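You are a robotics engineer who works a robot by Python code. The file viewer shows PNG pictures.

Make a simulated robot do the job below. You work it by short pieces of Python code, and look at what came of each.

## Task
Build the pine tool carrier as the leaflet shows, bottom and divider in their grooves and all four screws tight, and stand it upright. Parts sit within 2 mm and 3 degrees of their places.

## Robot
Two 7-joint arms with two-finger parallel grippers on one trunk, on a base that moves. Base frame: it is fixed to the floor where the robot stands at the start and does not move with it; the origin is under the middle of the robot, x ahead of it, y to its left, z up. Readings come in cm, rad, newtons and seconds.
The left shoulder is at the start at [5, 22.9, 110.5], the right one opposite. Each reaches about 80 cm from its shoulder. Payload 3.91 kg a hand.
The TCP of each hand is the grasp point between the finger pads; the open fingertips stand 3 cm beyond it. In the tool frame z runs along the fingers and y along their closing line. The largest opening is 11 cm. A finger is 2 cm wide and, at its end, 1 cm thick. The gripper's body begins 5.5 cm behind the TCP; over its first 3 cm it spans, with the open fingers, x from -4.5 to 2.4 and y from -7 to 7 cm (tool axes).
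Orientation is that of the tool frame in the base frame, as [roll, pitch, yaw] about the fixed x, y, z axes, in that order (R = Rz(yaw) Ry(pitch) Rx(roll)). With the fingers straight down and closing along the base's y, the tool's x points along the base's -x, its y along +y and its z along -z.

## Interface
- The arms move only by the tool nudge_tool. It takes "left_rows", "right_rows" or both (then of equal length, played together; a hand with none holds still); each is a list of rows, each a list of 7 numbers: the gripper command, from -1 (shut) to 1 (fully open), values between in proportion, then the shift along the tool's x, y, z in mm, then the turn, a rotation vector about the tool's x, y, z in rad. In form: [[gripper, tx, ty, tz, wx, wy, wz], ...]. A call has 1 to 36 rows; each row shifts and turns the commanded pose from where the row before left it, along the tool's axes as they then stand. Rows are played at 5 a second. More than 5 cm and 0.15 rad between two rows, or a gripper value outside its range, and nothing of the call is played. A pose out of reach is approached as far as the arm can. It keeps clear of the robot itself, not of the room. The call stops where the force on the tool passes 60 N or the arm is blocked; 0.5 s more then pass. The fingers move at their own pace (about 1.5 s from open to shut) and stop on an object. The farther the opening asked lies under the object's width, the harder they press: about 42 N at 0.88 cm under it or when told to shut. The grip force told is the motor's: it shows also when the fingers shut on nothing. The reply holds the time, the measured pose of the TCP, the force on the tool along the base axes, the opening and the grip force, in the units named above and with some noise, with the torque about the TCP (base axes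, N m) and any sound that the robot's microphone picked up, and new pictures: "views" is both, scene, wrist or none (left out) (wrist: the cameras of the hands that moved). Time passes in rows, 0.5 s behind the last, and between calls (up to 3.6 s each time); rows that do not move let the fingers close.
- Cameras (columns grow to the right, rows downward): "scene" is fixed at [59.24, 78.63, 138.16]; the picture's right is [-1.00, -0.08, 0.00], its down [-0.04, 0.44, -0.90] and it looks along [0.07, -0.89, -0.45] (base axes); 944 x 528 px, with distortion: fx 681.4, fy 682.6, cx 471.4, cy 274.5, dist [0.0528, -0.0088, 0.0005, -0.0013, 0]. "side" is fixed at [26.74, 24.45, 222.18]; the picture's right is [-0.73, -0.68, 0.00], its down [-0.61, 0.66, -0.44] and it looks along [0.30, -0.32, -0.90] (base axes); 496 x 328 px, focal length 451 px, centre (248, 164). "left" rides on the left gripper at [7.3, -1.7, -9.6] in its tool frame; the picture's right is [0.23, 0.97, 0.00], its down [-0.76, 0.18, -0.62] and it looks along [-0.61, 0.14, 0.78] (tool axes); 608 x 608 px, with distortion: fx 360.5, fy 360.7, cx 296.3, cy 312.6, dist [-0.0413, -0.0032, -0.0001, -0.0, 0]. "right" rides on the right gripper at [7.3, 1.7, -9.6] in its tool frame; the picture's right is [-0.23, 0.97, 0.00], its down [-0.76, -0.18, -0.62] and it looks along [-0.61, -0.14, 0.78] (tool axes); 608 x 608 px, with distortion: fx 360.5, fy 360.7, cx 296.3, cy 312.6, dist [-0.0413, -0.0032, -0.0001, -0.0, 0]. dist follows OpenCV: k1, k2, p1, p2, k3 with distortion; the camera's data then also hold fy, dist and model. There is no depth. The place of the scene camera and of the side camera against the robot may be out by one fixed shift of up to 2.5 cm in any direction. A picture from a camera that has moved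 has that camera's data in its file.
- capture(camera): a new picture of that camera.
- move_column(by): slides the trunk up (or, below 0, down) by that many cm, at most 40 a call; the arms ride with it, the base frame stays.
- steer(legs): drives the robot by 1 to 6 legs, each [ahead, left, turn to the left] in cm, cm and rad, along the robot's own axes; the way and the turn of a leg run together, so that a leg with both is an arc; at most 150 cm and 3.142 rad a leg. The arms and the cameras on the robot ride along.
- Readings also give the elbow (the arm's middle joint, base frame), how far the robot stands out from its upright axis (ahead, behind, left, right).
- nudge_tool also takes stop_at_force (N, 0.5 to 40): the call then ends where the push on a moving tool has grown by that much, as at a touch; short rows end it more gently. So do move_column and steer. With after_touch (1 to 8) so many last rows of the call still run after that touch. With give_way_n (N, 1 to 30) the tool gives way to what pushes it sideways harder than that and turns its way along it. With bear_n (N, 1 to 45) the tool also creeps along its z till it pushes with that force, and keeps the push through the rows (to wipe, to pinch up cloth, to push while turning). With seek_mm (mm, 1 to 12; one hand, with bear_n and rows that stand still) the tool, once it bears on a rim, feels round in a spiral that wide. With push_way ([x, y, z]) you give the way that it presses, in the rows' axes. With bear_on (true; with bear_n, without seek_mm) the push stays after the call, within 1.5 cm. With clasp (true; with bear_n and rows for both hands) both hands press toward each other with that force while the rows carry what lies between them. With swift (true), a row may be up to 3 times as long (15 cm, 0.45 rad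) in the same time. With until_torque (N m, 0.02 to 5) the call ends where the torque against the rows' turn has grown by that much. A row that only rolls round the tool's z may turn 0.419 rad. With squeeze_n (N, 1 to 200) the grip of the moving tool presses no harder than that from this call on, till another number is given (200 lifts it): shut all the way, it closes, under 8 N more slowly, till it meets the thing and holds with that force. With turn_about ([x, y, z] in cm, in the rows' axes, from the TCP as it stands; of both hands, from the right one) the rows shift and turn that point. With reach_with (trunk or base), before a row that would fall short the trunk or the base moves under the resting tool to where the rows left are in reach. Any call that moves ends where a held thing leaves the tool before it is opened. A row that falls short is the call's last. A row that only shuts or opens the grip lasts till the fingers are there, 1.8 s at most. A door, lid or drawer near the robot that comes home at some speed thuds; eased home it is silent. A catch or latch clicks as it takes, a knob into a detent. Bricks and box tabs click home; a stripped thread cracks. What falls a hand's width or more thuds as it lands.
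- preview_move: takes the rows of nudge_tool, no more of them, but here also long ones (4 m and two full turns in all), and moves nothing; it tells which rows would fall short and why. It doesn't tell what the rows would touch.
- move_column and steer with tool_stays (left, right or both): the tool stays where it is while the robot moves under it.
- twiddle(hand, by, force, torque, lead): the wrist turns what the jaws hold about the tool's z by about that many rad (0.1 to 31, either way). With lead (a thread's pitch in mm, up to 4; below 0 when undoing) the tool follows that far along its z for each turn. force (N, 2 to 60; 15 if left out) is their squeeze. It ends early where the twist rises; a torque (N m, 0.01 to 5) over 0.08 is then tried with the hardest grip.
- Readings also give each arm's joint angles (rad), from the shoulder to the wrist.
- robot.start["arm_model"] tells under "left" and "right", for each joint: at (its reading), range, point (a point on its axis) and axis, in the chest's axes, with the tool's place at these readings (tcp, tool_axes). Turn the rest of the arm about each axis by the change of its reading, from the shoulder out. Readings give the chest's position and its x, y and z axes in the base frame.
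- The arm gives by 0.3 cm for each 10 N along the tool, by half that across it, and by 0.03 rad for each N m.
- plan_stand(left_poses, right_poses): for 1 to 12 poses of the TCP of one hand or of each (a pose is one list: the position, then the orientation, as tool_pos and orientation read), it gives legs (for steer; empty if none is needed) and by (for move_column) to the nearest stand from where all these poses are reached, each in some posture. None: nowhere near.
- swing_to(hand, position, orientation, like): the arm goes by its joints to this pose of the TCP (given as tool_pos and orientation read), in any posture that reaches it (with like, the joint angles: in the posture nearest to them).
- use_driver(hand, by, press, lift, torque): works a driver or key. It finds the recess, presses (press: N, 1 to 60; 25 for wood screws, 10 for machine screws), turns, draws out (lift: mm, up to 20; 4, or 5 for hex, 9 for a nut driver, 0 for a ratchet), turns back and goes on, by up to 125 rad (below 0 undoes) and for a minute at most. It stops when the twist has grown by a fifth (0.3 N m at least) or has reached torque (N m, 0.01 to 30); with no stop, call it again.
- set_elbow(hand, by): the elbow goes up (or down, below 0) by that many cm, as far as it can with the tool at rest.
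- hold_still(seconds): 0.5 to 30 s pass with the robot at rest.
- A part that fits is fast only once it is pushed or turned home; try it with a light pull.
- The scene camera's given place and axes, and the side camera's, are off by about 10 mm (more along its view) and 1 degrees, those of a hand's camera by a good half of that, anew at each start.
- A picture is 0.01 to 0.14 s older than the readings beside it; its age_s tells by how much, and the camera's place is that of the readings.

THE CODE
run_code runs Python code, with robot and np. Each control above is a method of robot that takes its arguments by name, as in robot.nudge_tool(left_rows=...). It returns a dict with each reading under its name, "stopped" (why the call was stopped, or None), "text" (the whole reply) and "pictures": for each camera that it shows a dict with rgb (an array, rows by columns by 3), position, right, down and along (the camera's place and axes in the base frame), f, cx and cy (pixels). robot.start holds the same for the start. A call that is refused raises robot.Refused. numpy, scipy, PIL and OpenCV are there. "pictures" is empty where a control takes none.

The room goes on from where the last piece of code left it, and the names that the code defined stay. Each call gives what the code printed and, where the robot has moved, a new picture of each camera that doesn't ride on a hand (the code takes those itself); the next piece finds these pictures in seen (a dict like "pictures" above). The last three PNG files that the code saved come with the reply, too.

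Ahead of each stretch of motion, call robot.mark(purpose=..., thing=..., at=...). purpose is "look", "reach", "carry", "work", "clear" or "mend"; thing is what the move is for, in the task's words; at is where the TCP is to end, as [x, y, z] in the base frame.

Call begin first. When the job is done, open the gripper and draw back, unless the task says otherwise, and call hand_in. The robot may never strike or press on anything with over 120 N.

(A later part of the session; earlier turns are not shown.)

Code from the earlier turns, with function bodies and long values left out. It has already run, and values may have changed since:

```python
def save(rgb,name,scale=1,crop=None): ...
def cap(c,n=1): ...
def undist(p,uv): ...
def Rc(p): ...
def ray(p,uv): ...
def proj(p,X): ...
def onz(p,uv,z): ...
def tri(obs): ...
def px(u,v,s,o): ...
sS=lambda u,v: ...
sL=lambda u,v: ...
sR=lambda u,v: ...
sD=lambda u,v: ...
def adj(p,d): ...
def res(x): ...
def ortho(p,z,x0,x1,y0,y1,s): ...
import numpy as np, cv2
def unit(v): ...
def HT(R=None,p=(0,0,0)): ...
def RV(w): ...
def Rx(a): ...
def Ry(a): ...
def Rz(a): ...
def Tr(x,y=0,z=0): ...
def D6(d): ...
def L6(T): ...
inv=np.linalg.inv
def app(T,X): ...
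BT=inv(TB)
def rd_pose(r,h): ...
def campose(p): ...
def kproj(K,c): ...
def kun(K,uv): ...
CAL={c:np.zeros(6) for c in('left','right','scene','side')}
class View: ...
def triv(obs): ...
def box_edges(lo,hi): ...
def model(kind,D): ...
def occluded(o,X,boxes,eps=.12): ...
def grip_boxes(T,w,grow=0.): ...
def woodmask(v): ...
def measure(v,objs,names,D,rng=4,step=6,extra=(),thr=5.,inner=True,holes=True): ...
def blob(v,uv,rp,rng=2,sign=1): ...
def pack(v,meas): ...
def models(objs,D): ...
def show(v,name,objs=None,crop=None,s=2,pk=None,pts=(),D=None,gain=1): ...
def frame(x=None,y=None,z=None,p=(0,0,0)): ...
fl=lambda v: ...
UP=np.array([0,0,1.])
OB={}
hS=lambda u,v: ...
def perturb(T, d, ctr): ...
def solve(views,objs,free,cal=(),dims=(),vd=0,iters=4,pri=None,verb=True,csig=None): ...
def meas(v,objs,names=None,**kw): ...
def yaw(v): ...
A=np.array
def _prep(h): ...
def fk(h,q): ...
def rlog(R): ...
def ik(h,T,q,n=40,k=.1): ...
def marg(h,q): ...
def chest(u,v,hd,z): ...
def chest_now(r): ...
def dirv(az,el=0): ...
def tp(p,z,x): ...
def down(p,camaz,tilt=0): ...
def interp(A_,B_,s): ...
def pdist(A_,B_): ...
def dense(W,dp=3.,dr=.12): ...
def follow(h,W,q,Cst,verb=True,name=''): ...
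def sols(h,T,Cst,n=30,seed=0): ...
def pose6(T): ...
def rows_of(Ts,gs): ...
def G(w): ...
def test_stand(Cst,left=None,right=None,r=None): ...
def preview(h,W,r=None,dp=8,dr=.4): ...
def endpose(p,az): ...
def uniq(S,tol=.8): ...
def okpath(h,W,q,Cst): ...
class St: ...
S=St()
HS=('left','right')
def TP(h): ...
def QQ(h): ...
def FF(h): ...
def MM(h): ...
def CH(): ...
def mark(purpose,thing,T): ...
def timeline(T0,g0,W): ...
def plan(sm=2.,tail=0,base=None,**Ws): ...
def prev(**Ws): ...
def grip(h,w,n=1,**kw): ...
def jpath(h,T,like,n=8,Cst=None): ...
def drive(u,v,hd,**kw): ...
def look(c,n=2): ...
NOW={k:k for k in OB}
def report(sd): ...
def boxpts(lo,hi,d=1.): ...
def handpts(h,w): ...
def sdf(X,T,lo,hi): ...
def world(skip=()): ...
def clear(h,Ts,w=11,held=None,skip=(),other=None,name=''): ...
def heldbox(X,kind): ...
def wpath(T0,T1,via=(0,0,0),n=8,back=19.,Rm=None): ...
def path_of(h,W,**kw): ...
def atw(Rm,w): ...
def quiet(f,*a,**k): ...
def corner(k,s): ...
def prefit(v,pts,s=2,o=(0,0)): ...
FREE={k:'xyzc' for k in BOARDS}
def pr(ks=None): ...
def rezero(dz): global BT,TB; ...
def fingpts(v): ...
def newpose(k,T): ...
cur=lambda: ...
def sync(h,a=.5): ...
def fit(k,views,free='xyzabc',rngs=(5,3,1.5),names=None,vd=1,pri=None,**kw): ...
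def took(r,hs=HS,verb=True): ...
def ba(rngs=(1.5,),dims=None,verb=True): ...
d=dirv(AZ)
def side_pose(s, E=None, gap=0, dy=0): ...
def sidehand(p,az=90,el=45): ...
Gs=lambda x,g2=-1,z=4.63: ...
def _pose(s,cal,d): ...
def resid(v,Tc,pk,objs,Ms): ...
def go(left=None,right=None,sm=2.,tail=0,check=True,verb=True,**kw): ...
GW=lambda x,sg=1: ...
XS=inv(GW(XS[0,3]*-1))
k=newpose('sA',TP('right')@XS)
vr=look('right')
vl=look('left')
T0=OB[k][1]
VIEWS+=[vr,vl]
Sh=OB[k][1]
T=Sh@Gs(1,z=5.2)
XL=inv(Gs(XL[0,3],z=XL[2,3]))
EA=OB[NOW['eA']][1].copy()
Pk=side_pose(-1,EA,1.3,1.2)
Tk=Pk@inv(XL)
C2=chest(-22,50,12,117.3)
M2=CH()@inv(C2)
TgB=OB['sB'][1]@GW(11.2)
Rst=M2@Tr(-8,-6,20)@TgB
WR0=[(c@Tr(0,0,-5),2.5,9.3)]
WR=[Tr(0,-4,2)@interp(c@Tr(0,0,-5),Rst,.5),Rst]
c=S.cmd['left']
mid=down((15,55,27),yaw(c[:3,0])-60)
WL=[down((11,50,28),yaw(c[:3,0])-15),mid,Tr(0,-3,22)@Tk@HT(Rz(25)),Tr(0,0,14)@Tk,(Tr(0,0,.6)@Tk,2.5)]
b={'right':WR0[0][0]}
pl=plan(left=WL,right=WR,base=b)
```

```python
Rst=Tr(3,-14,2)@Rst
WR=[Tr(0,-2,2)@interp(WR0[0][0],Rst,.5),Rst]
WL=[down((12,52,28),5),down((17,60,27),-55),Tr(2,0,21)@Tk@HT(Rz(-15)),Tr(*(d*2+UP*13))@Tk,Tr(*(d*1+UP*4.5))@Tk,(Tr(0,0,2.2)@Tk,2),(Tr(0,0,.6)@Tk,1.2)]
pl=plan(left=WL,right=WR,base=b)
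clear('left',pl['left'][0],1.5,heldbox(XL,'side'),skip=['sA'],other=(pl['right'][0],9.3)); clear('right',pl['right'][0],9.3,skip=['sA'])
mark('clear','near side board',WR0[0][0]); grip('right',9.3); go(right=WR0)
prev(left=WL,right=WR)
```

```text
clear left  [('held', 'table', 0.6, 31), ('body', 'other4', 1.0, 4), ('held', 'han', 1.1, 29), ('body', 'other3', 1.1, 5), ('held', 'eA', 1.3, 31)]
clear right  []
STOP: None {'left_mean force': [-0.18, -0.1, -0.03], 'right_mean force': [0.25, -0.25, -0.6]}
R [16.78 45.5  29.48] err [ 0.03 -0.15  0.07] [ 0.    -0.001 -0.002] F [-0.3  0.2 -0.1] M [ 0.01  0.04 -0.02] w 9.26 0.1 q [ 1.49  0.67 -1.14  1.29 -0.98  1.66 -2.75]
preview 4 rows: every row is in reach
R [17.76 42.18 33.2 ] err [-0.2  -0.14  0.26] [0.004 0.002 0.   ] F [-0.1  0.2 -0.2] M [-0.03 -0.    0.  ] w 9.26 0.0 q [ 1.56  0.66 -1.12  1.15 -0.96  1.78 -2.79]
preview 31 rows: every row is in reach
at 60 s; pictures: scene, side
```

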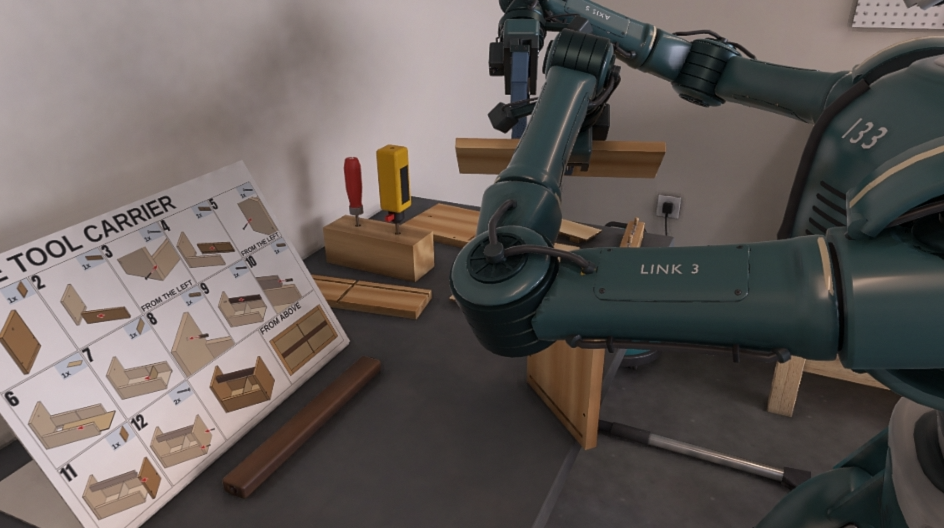

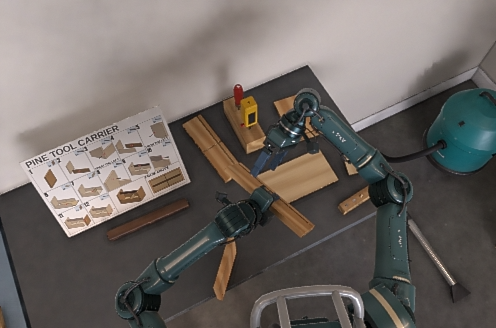

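```python
def timeline(T0,g0,W):
    ts=[0.]; Ts=[T0]; gs=[g0]
    for w in W:
        w=w if isinstance(w,tuple) else (w,)
        v=w[1] if len(w)>1 and w[1] else 4.; p,r=pdist(Ts[-1],w[0])
        ts.append(ts[-1]+(-v if v<0 else max(p/v,r/min(.135,.05*v),1e-3))); Ts.append(w[0]); gs.append(G(w[2]) if len(w)>2 else gs[-1])
    return np.array(ts),Ts,gs
WR=[Tr(0,-3,2)@interp(WR0[0][0],Rst,.5),Rst,(Rst,-19)]
pl=plan(left=WL,right=WR)
clear('left',pl['left'][0],1.5,heldbox(XL,'side'),skip=['sA'],other=(pl['right'][0],9.3))
mark('carry','near side board',Tk); go(left=WL,right=WR,tail=1)
k=newpose('sA',TP('left')@XL)
vl=look('left'); vs=look('scene'); vr=look('right')
show(vl,'l.png',cur(),s=1.5); show(vs,'s.png',cur(),(330,220,680,480),3);show(vr,'r.png',cur(),s=1.5)
```

```text
clear left  [('held', 'table', 0.6, 31), ('held', 'han', 1.1, 29), ('held', 'eA', 1.3, 31), ('body', 'other4', 2.7, 1), ('fing', 'table', 2.8, 31)]
preview 31 rows: every row is in reach
L [19.09 71.01  5.75] err [ 0.16 -0.09 -0.01] [0.    0.002 0.005] F [0.4 0.8 1.1] M [ 0.   -0.03  0.03] w 1.45 42.6 q [ 1.36  0.42 -1.55  1.33 -1.74  1.47 -1.38]
R [14.63 26.44 24.82] err [0.02 0.1  0.17] [-0.001 -0.003 -0.001] F [ 1.  -0.2  0.2] M [-0.03 -0.    0.04] w 9.26 0.1 q [ 1.64  1.   -1.37  1.58 -1.53  1.83 -2.5 ]
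at 67 s; pictures: scene, side, l.png, s.png, r.png
```

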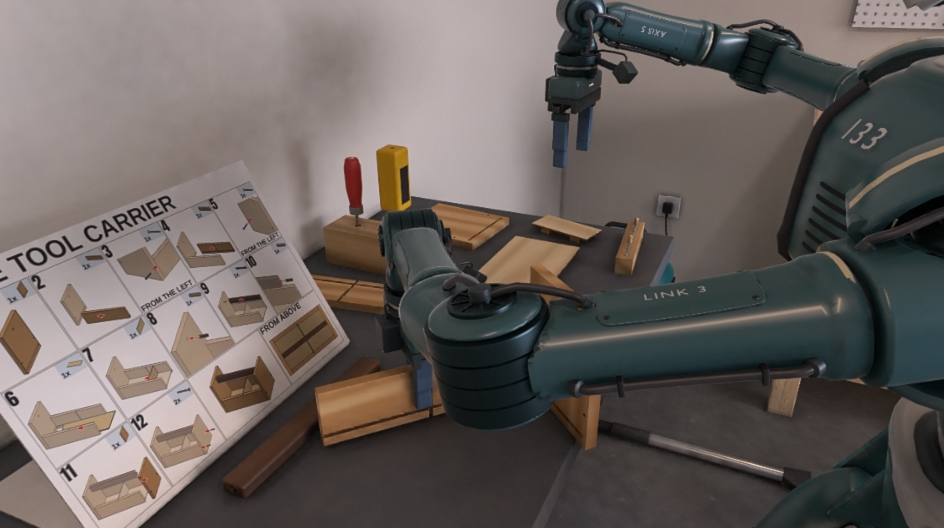

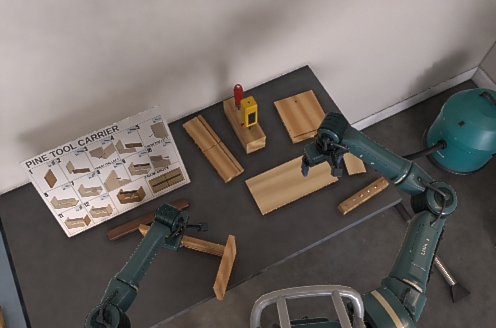

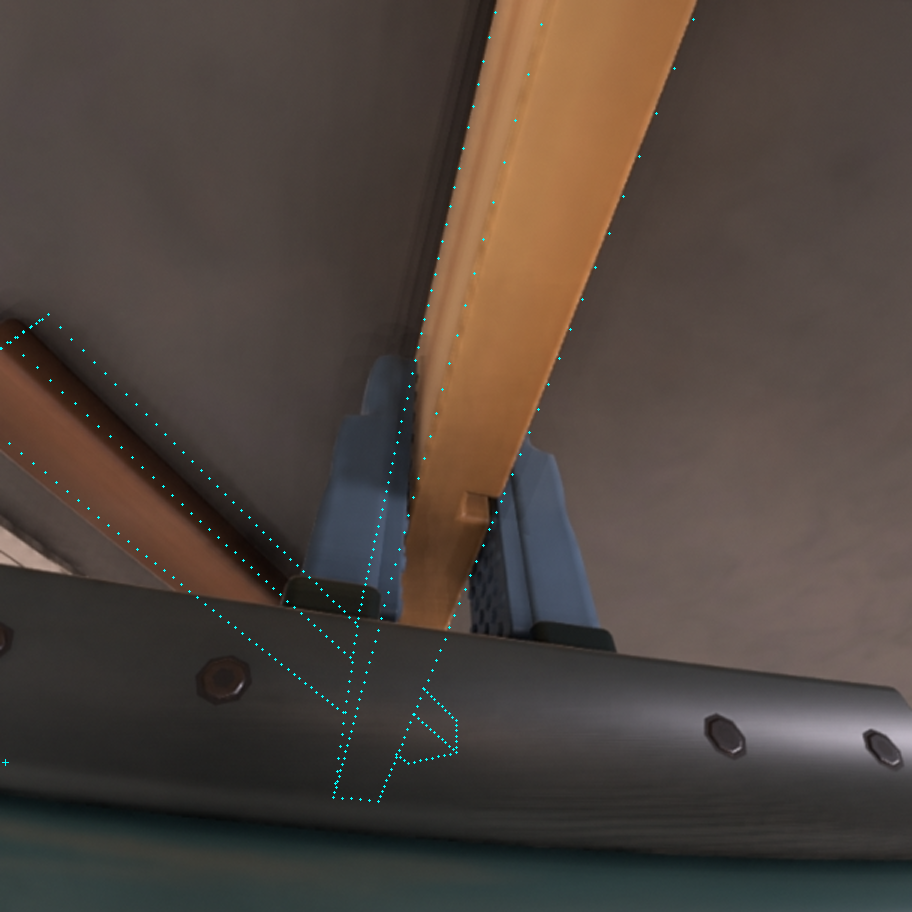

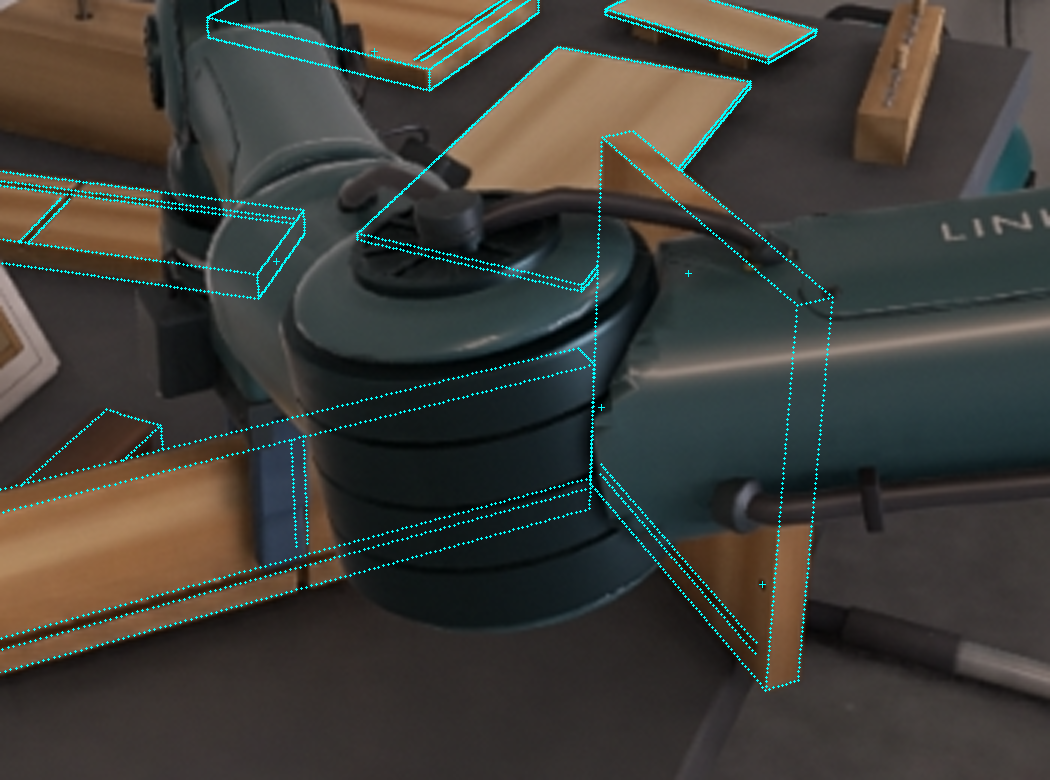

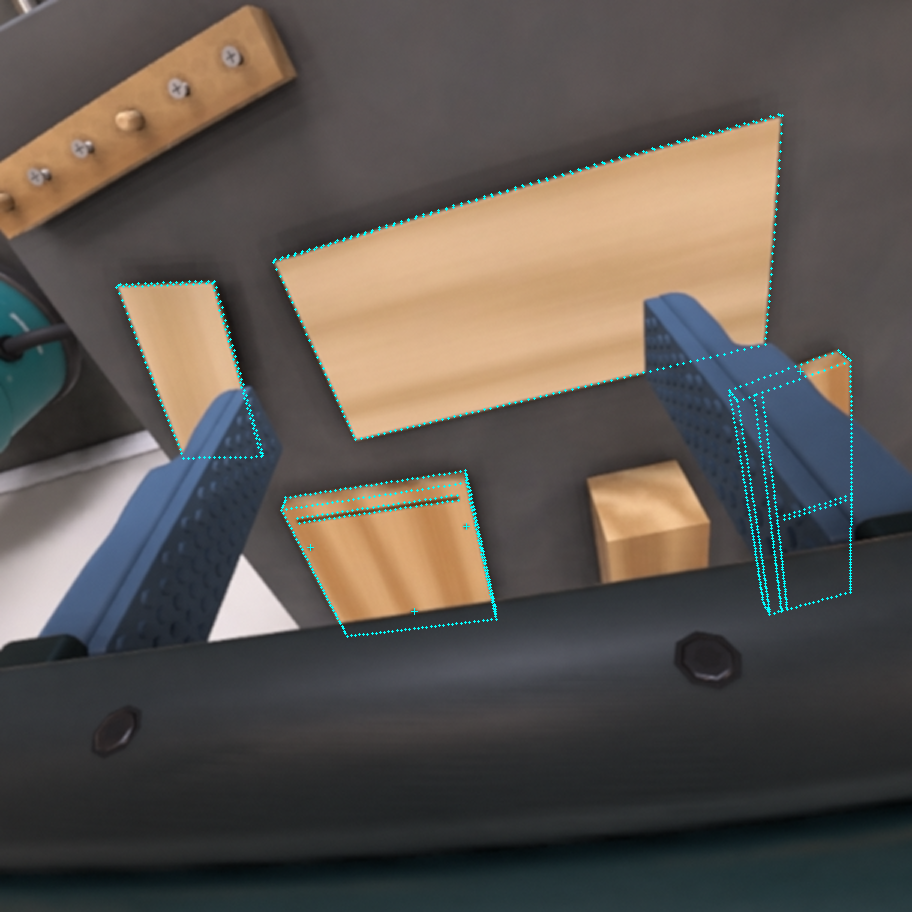

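```python
def armbox(h):
    c=CH(); F,P,Ax=fk(h,QQ(h)); P=app(c,P); out=[(TP(h),A([-4.5,-4.5,-24.]),A([4.5,4.5,-5])),(TP(h),A([4,-4.,-15.]),A([11,4.,-8]))]
    for a,b,r in((P[1],P[3],7),(P[3],P[5],6)):
        z=unit(b-a); T=frame(x=np.cross(z,[.3,.5,.81]),z=z,p=a); out.append((T,A([-r,-r,-r]),A([r,r,np.linalg.norm(b-a)+r])))
    return out
_look=look
def look(c,n=2):
    v=_look(c,n); v.extra+=[b for h in HS if h!=c for b in armbox(h)]; return v
vs.extra+=armbox('left'); vl.keys=[k]; vs.keys=[k,NOW['eA']]; vr.keys=['bot','div','eB']; vl.tie=(k,1)
for v in(vl,vs,vr): meas(v,OB,rng=5 if v is vl else 2.5,thr=3,step=6)
FREE[k]='xyzabc'; VIEWS+=[vl,vs,vr]; ba((2,1.5),verb=False); print(CAL['left'],CAL['right']); pr([k]); print(inv(vl._tl)@OB[k][1])
VR_rack=vr
c=S.cmd['left']
r=go(left=[(Tr(0,0,-1)@c,.2)],sm=0,check=False,stop_at_force=3)
print((TP('left')@XL)[:3,3])
```

```text
[ 0.028 -0.075  0.435  0.001  0.006 -0.001] [-0.014  0.281  1.334  0.007 -0.005  0.004]
sA2 [18.365 70.25   0.582] 48.22 up [-0.004  0.005  1.   ]
[[-1.     0.001 -0.003  1.045]
 [ 0.001  1.    -0.003  0.011]
 [ 0.003 -0.003 -1.     5.148]
 [ 0.     0.     0.     1.   ]]
STOP stopped in row 5 (left hand): the force on the tool changed by as much as was asked; the commanded pose now li
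L [19.1  71.15  5.35] err [0.18 0.04 0.  ] [0.    0.002 0.005] F [-0.6 -0.4 -0.6] M [-0.02  0.03  0.04] w 1.45 42.0 q [ 1.35  0.42 -1.55  1.33 -1.75  1.46 -1.38]
[18.404 70.377  0.191]
at 68 s; pictures: scene, side
```

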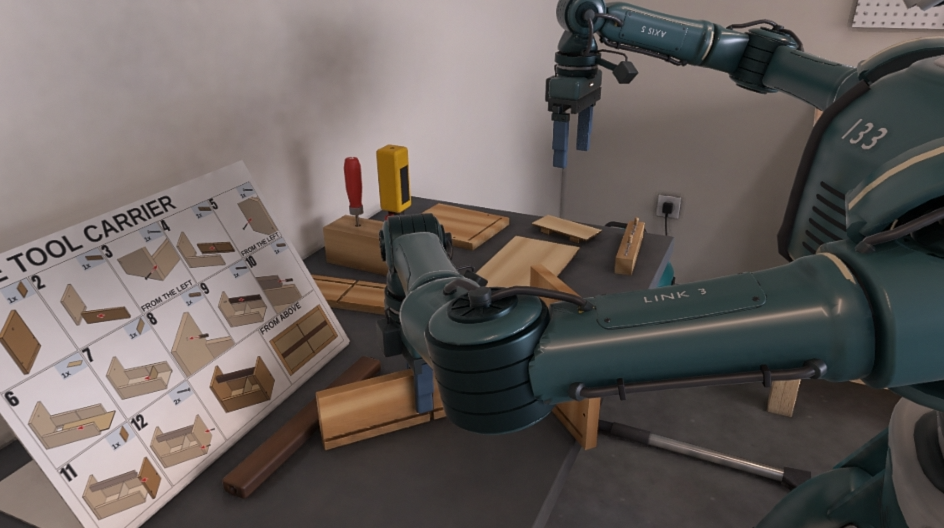

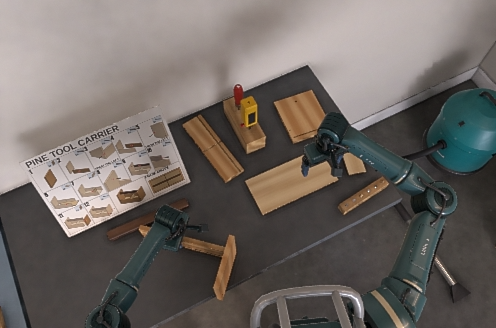

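```python
ShB=sidehand((25,49,24),105); LpB=ShB@Tr(0,0,8.5)@Gs(6); Lst=M2@Tr(-2,8,1)@LpB; print(Lst[:3,3],yaw(Lst[:3,0]))
c=Tr(0,0,-.12)@S.cmd['left']
WL=[(Tr(0,0,8)@c,2.5,4.5),Tr(2,2,20)@c@HT(Rz(-20)),down((10,72,31),-60),Lst]
k=newpose('sA',HT(Rz(48.2),(18.4,70.35,0)))
clear('left',path_of('left',WL,base={'left':c}),4.5,other=([TP('right')],9.3))
mark('clear','near side board',Lst)
go(left=[(c,-1,4.5),(c,-2)],sm=0,check=False); go(left=WL)
vs=look('scene'); vl=look('left'); vs.keys=[k,NOW['eA']]; vl.keys=[k,NOW['eA']]
show(vl,'l.png',cur(),s=1.5)
# check the drive
Ls=[chest(*p,117.3)@inv(CH())@TP('left') for p in [(-34+12*s,60-10*s,12*s) for s in np.linspace(0,1,6)]]; Rs=[chest(*p,117.3)@inv(CH())@TP('right') for p in [(-34+12*s,60-10*s,12*s) for s in np.linspace(0,1,6)]]
clear('left',Ls,4.5); clear('right',Rs,9.3); print(app(BT,S.r['left_elbow']),app(BT,S.r['right_elbow']))
```

```text
[ 5.13  66.385 33.84 ] 2.958554758267421
clear left  [('fing', 'sA', 1.4, 0), ('fing', 'table', 2.2, 0), ('body', 'sA', 3.3, 0), ('body', 'eA', 5.3, 0)]
STOP: None {'left_mean force': [-0.26, 0.68, -0.44], 'right_mean force': [-0.17, 0.05, -0.16]}
L [18.82 71.1   5.07] err [-0.1  -0.01 -0.16] [0.    0.002 0.005] F [-0.8  0.4  0.2] M [0.02 0.01 0.03] w 4.45 0.1 q [ 1.35  0.42 -1.55  1.34 -1.75  1.45 -1.37]
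preview 25 rows: every row is in reach
L [ 5.18 66.27 33.74] err [ 0.05 -0.11 -0.1 ] [ 0.006 -0.002  0.002] F [-0.2  0.   0.5] M [ 0.01  0.01 -0.05] w 4.45 0.0 q [ 1.72  0.88 -1.32  2.02 -1.06  1.12  1.22]
clear left  []
clear right  []
[ -8.061 105.293  38.19 ] [-10.675  12.141  35.87 ]
at 75 s; pictures: scene, side, l.png
```

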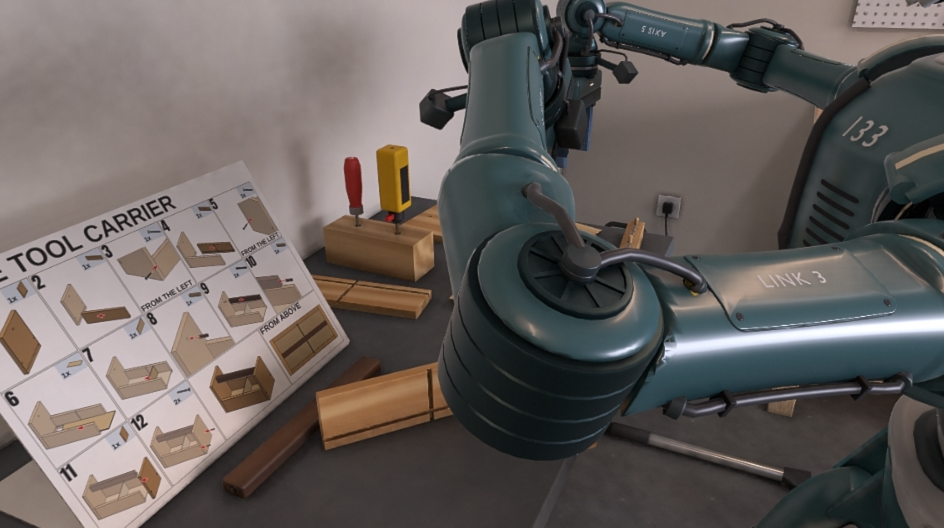

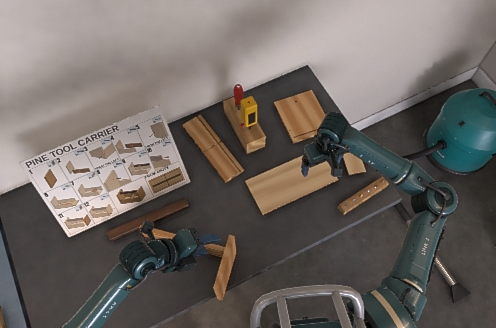

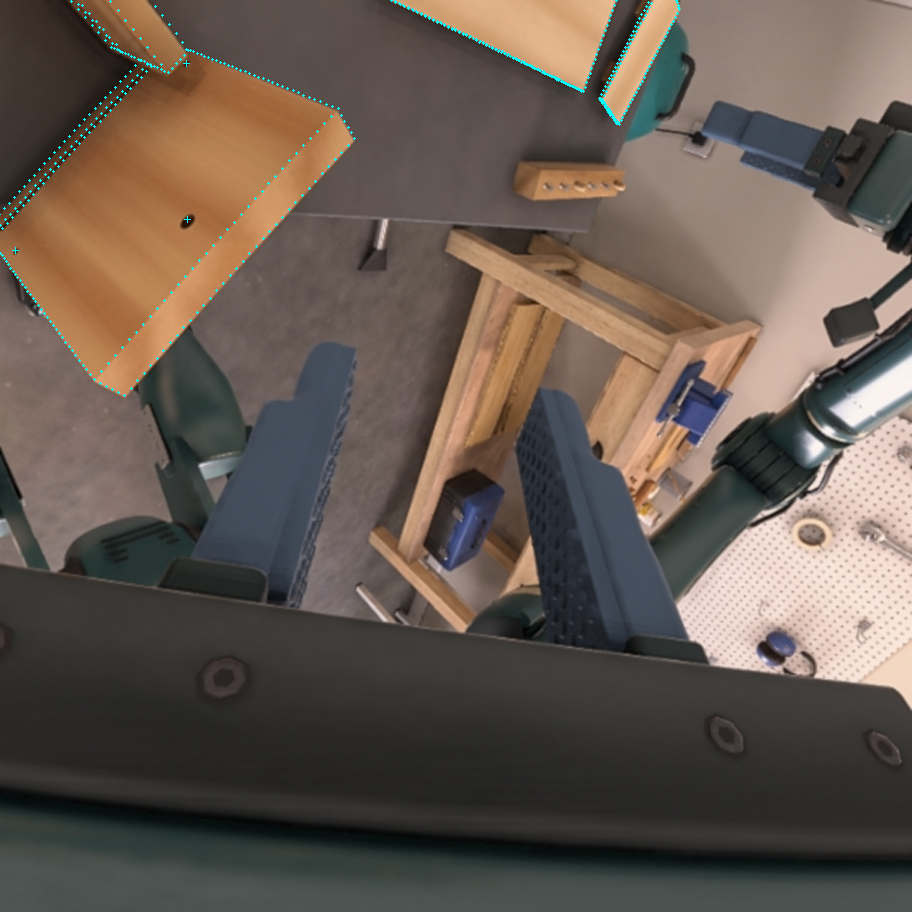

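```python
for v in(vl,vs): meas(v,OB,rng=3,thr=3,step=6)
FREE[k]='xyzc'; VIEWS+=[vl,vs]; ba(verb=False); pr([k,NOW['eA']])
mark('reach','far side board',TgB)
off={h:inv(TP(h))@S.cmd[h] for h in HS}
drive(-22,50,12)
W=[(Tr(0,0,5)@TgB,3.5,9.)]
clear('right',path_of('right',W+[TgB]),9,skip=['sB'])
go(right=W,tail=1)
vr=look('right'); vl=look('left')
show(vr,'r.png',cur(),s=1.5); show(vl,'l.png',cur(),s=1.5)
```

```text
sA3 [18.34  70.222 -0.149] 47.67 up [0. 0. 1.]
eA4 [ 4.187 63.121 -0.028] 47.95 up [0. 0. 1.]
L [14.94 64.65 33.78]  F [ 1.  -0.1 -0.4] M [0.03 0.01 0.03] w 4.45 0.1 q [ 1.72  0.88 -1.32  2.02 -1.06  1.12  1.21]
R [32.75 27.82 24.81]  F [-0.8 -0.3 -0.1] M [-0.01  0.02 -0.01] w 9.26 0.0 q [ 1.64  1.   -1.37  1.58 -1.53  1.82 -2.5 ]
chest [-21.93  50.02  34.65] 12.51
clear right  [('fing', 'table', 0.1, 11), ('body', 'driver', 1.3, 7), ('fing', 'block', 1.6, 8), ('body', 'block', 1.8, 11), ('fing', 'driver', 4.9, 7)]
preview 10 rows: every row is in reach
R [34.79 46.37  8.05] err [ 0.23  0.08 -0.04] [-0.    -0.001 -0.002] F [ 0.9  0.8 -0.5] M [ 0.03 -0.01  0.  ] w 8.99 0.2 q [ 1.37  0.51 -1.5   1.32 -1.73  1.51 -2.26]
at 80 s; pictures: scene, side, r.png, l.png
```

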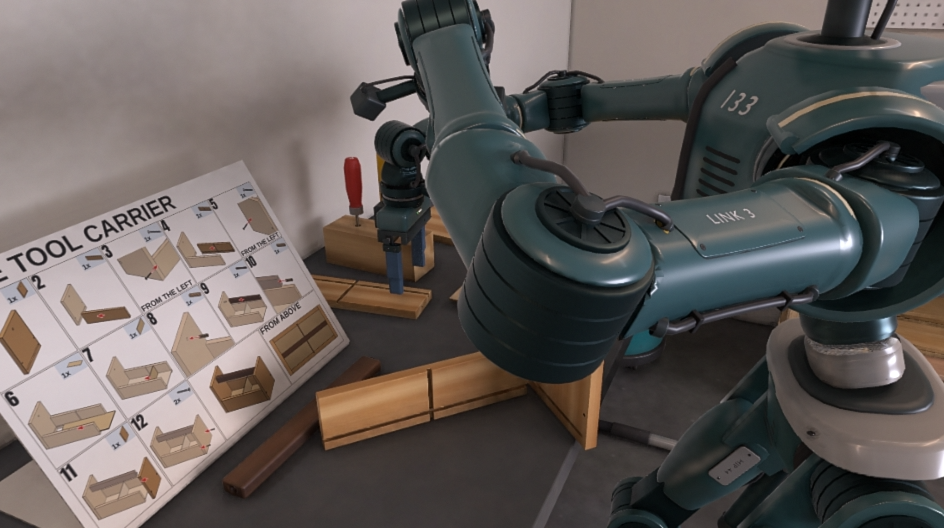

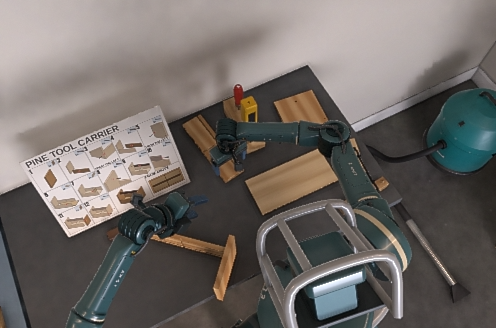

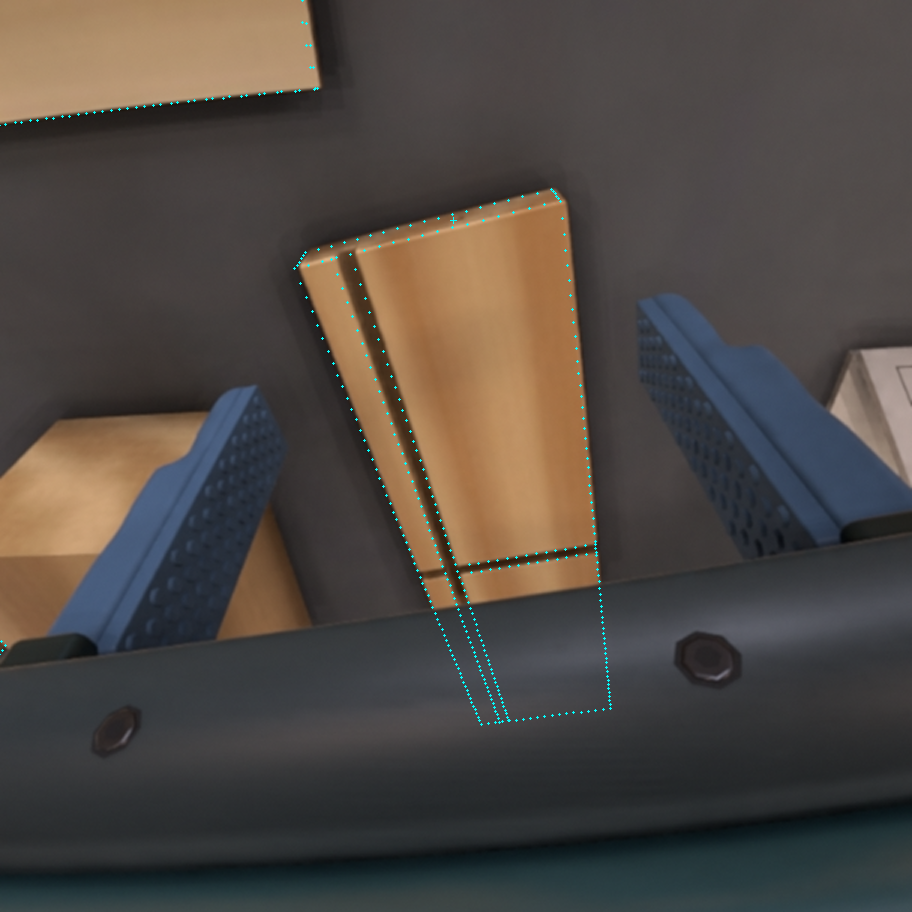

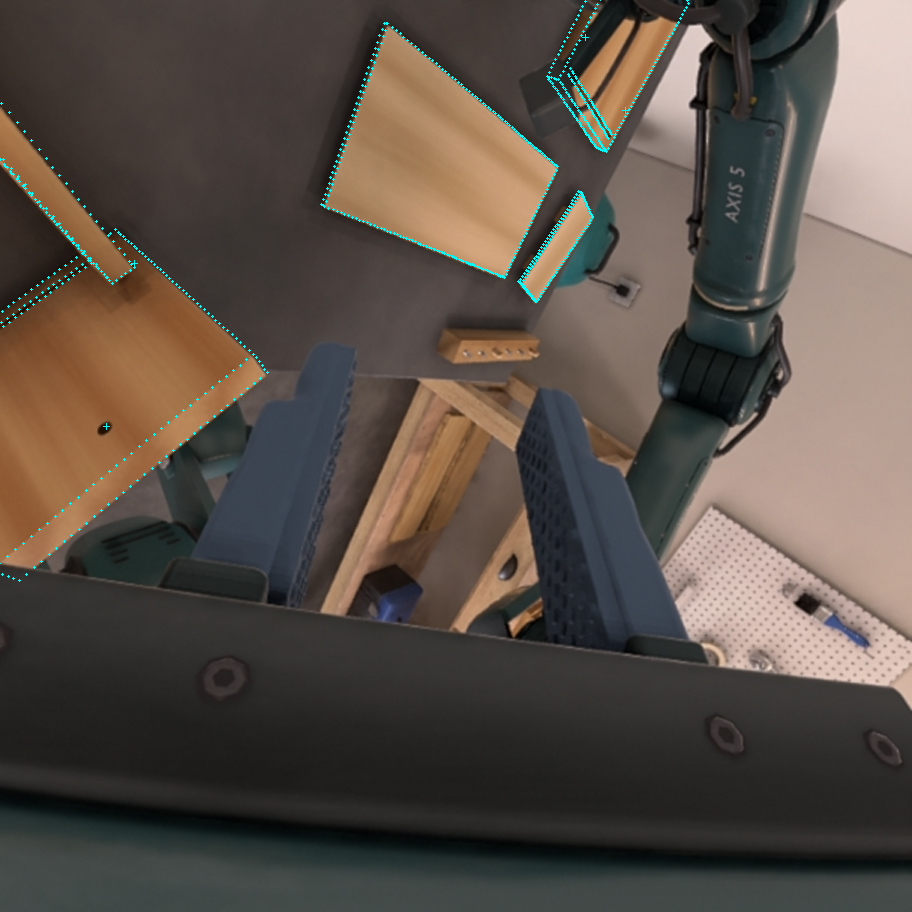

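```python
vr.keys=['sB','bot']; vl.keys=[NOW['eA'],NOW['sA'],'bot','div']
for v in(vl,vr): meas(v,OB,rng=3,thr=3,step=6)
VIEWS+=[vl,vr]; ba(verb=False); pr(['sB',NOW['sA'],NOW['eA']]); print(vl.d,vr.d)
sync('right',.6); TgB=OB['sB'][1]@GW(11.2); TgB[2,3]=3.12
go(right=[(Tr(0,0,1)@TgB,2),(TgB,.7)],check=False)
grip('right',0)
XS=inv(TP('right'))@OB['sB'][1]; print(XS); z=XS[2,3]
XS=inv(GW(-XS[0,3])); XS[2,3]=TP('right')[2,3]-.72
c=S.cmd['right']; ShB=sidehand((25,49,24),105); LpB=ShB@Tr(0,0,8.5)@Gs(6); Te=ShB@inv(XS)
WR=[(Tr(0,0,2)@c,1.5),Tr(-4,1,9)@c,Tr(0,1,0)@interp(Tr(-4,1,9)@c,Te,.55)@HT(rlog(np.eye(3))*0+np.eye(3)),Te]
WL=[(S.cmd.get('left',TP('left')),-6),LpB]
pl=plan(left=WL,right=WR)
clear('right',pl['right'][0],7.5,heldbox(XS,'side'),skip=['sB'],other=(pl['left'][0],5)); clear('left',pl['left'][0],5,skip=['sB'])
prev(left=WL,right=WR)
```

```text
sB [46.143 44.311  0.724] -171.4 up [0. 1. 0.]
sA3 [18.29  70.33  -0.026] 47.89 up [0. 0. 1.]
eA4 [ 4.171 63.161  0.012] 47.95 up [0. 0. 1.]
[ 0.039  0.011  0.063  0.     0.001 -0.   ] [-0.013 -0.065  0.003  0.     0.    -0.001]
R [34.47 46.36  3.29] err [-0.04  0.02  0.17] [-0.001  0.001  0.004] F [-0.7 -0.1  0.5] M [0. 0. 0.] w 8.99 0.0 q [ 1.3   0.49 -1.53  1.28 -1.78  1.42 -2.27]
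STOP: None {'left_mean force': [0.12, -0.06, -0.14], 'right_mean force': [0.08, -0.02, 0.15]}
R [34.49 46.31  3.29] err [-0.02 -0.02  0.17] [-0.001 -0.001  0.004] F [ 0.4 -0.7  0.4] M [-0.02 -0.01  0.01] w 7.45 42.0 q [ 1.3   0.49 -1.53  1.28 -1.78  1.42 -2.27]
[[  1.     -0.001  -0.004 -11.202]
 [  0.004  -0.002   1.     -3.759]
 [ -0.001  -1.     -0.002   2.584]
 [  0.      0.      0.      1.   ]]
clear right  [('held', 'table', -0.2, 0), ('fing', 'table', 0.1, 0), ('body', 'block', 1.9, 0), ('held', 'wall', 2.5, 1), ('fing', 'block', 2.9, 1)]
clear left  []
preview 12 rows: every row is in reach
at 82 s; pictures: scene, side
```

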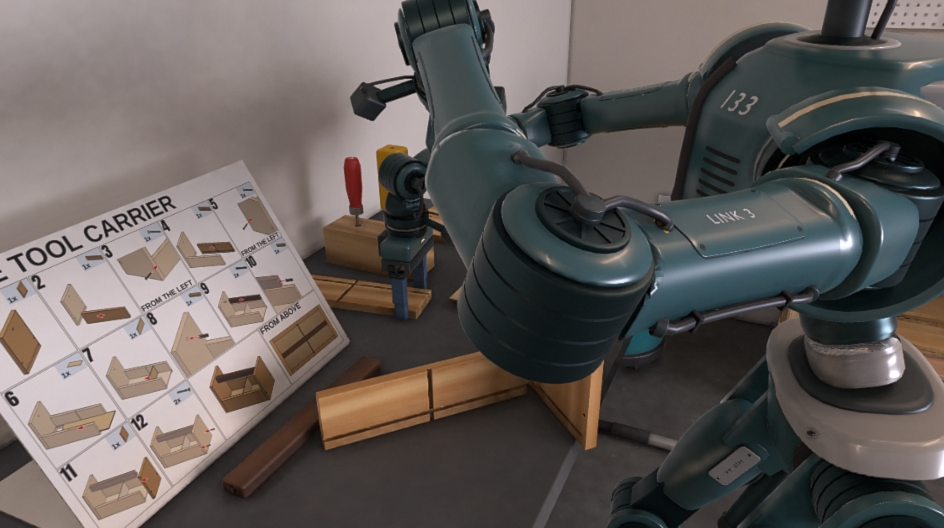

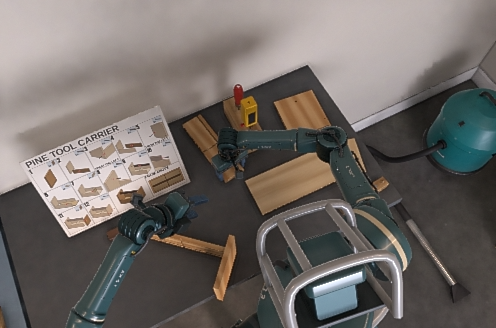

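```python
WR=[(Tr(0,0,2.5)@c,1.),(Tr(-4,1,9)@c,3),(Tr(0,1,0)@interp(Tr(-4,1,9)@c,Te,.55),3),(Te,3)]
mark('carry','far side board',Te); go(left=WL,right=WR,tail=1)
k=newpose('sB',TP('right')@XS)
vr=look('right'); vl=look('left')
vr.keys=[k]; vl.keys=[k]; T0=OB[k][1]
fit(k,[vr,vl],rngs=(8,4,2,1.5)); print(L6(inv(T0)@OB[k][1]), inv(TP('right'))@OB[k][1])
show(vr,'r.png',cur(),s=1.5,pk=vr.pk); show(vl,'l.png',cur(),s=1.5,pk=vl.pk)
```

```text
preview 15 rows: every row is in reach
STOP stopped in row 9 (right hand): the held thing left the tool; the commanded pose is now the measured one
L [14.95 64.66 33.79] err [0.   0.02 0.  ] [-0.001 -0.     0.003] F [-0.5  0.3  0.3] M [ 0.02  0.01 -0.02] w 4.45 0.1 q [ 1.72  0.88 -1.32  2.02 -1.06  1.12  1.21]
R [27.9  47.53 14.51] err [-0.09 -0.01 -0.09] [-0.168 -0.042 -0.021] F [ 0.3 -0.4  0.2] M [0.   0.05 0.02] w 0.0 30.8 q [ 1.42  0.64 -1.4   1.68 -1.63  1.56 -2.07]
fit [('right', 29, 0.13), ('left', 5, 0.28)]
sB1 [39.138 45.852 13.101] -172.39 up [-0.026  0.997 -0.071]
   sd [0.079 0.094 0.195 0.025 0.017 0.007]
[ 0.409  1.565  0.057  0.186 -0.035 -0.026] [[  0.999   0.023  -0.038 -10.792]
 [  0.033   0.185   0.982  -3.683]
 [  0.029  -0.982   0.184   1.005]
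 [  0.      0.      0.      1.   ]]
at 84 s; pictures: scene, side, r.png, l.png
```

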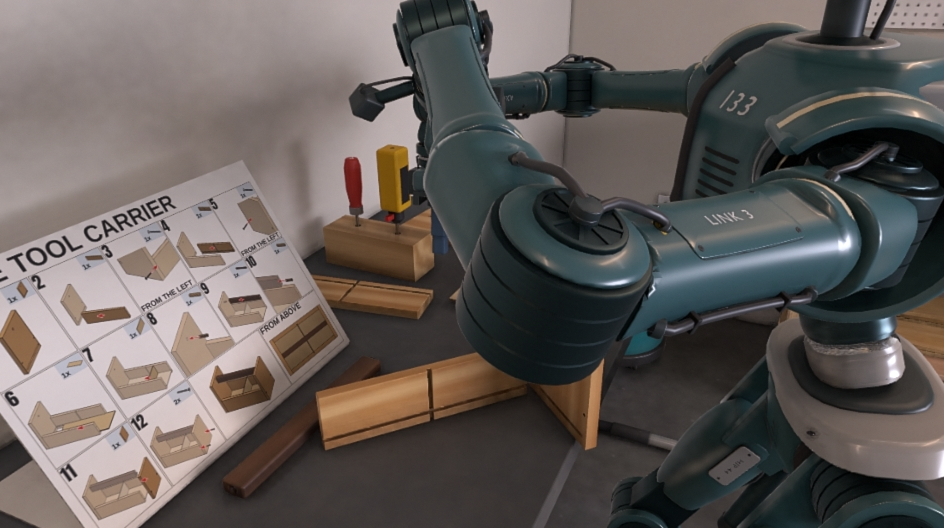

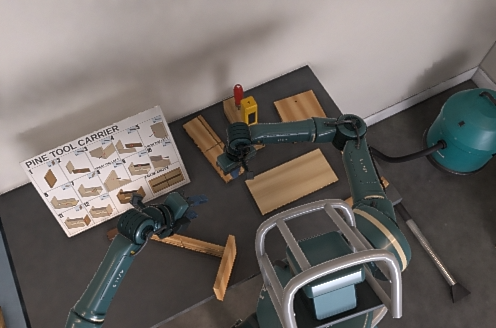

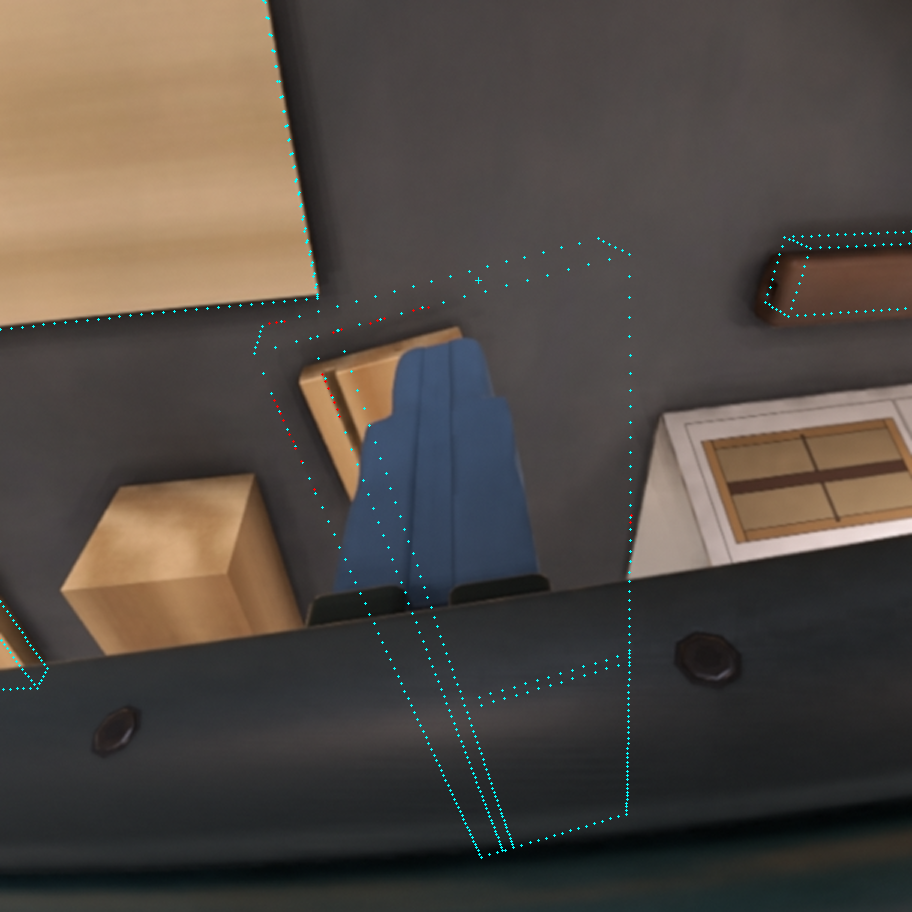

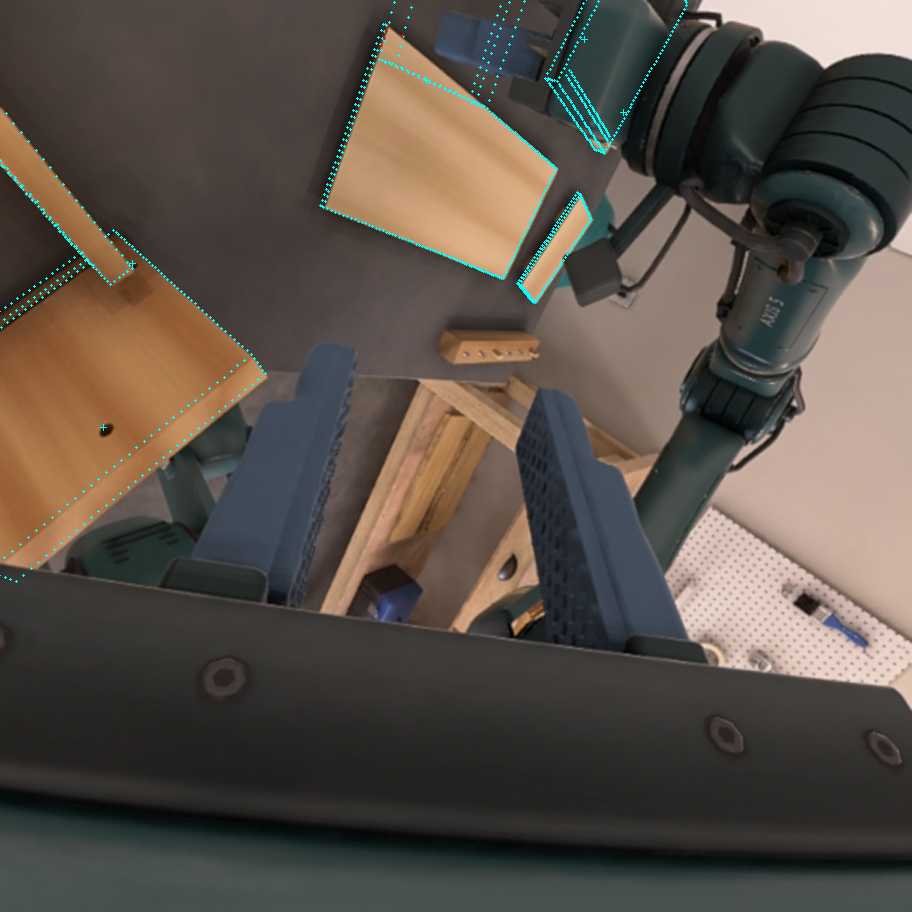

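```python
print(S.last['text'][:300])
S.cmd['right']=TP('right')
OB[k]=('side',Tr(-.4)@OB['sB'][1]); vs=look('scene'); vd=look('side')
vr.d[:]=0; vr.keys=[k,'bot']; vs.keys=[k]; vd.keys=[k]
fit(k,[vr,vs,vd],'xyc',rngs=(6,3,1.5))
show(vr,'r.png',cur(),(150,150,450,400),3); show(vs,'s.png',cur(),(280,220,480,340),5)
SBp=OB[k][1]; Tg=SBp@GW(1.5)@Tr(0,0,3)@HT(Ry(-12))@Tr(0,0,-3); Tg=Tr(0,0,.17)@Tg; print(Tg[:3,3],Tg[:3,2])
W=[(Tr(-4,0,7)@Tg,3,9),(Tr(-.4,0,3)@Tg,2),(Tg,.8)]
prev(right=W); clear('right',path_of('right',W),9,skip=['sB'])
Q=follow('right',[TP('right')]+[w[0] for w in W],QQ('right'),CH()); P=app(CH(),fk('right',Q[-1])[1]); print(P[3],P[5])
```

```text
clock: 84.2
left_tool_pos: [64.29, 5.53, 115.83]
left_orientation: [2.36, -0.002, -0.082]
left_force: [-0.4, 0.5, 0.3]
left_wrist_torque: [0.02, 0.0, -0.02]
left_width: 4.45
left_gripper_force: 0.1
left_joint angles: [1.724, 0.88, -1.323, 2.016, -1.059, 1.115, 1.213]
left_elbow: [56.51, 46.12, 120.1
fit [('right', 38, 0.11), ('scene', 29, 0.11), ('side', 7, 0.08)]
sB1 [45.767 44.227  0.724] -171.13 up [0. 1. 0.]
   sd [0.066 0.048 0.005]
[43.093 47.595  3.228] [ 0.205  0.032 -0.978]
preview 13 rows: every row is in reach
clear right  [('fing', 'table', 0.1, 13), ('body', 'block', 1.7, 13), ('fing', 'block', 2.6, 13), ('body', 'driver', 3.2, 13), ('fing', 'driver', 4.3, 8)]
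 right err 0.000 jump 0.14 marg [1.48 0.75 0.9  0.83 1.07 0.47 0.6 ] q [ 1.38  0.35 -1.67  0.96 -1.77  1.18 -2.41] elbow [18. 26. 29.]
[18.352 26.486 28.836] [39.191 46.994 21.813]
at 84 s; pictures: scene, side, r.png, s.png
```

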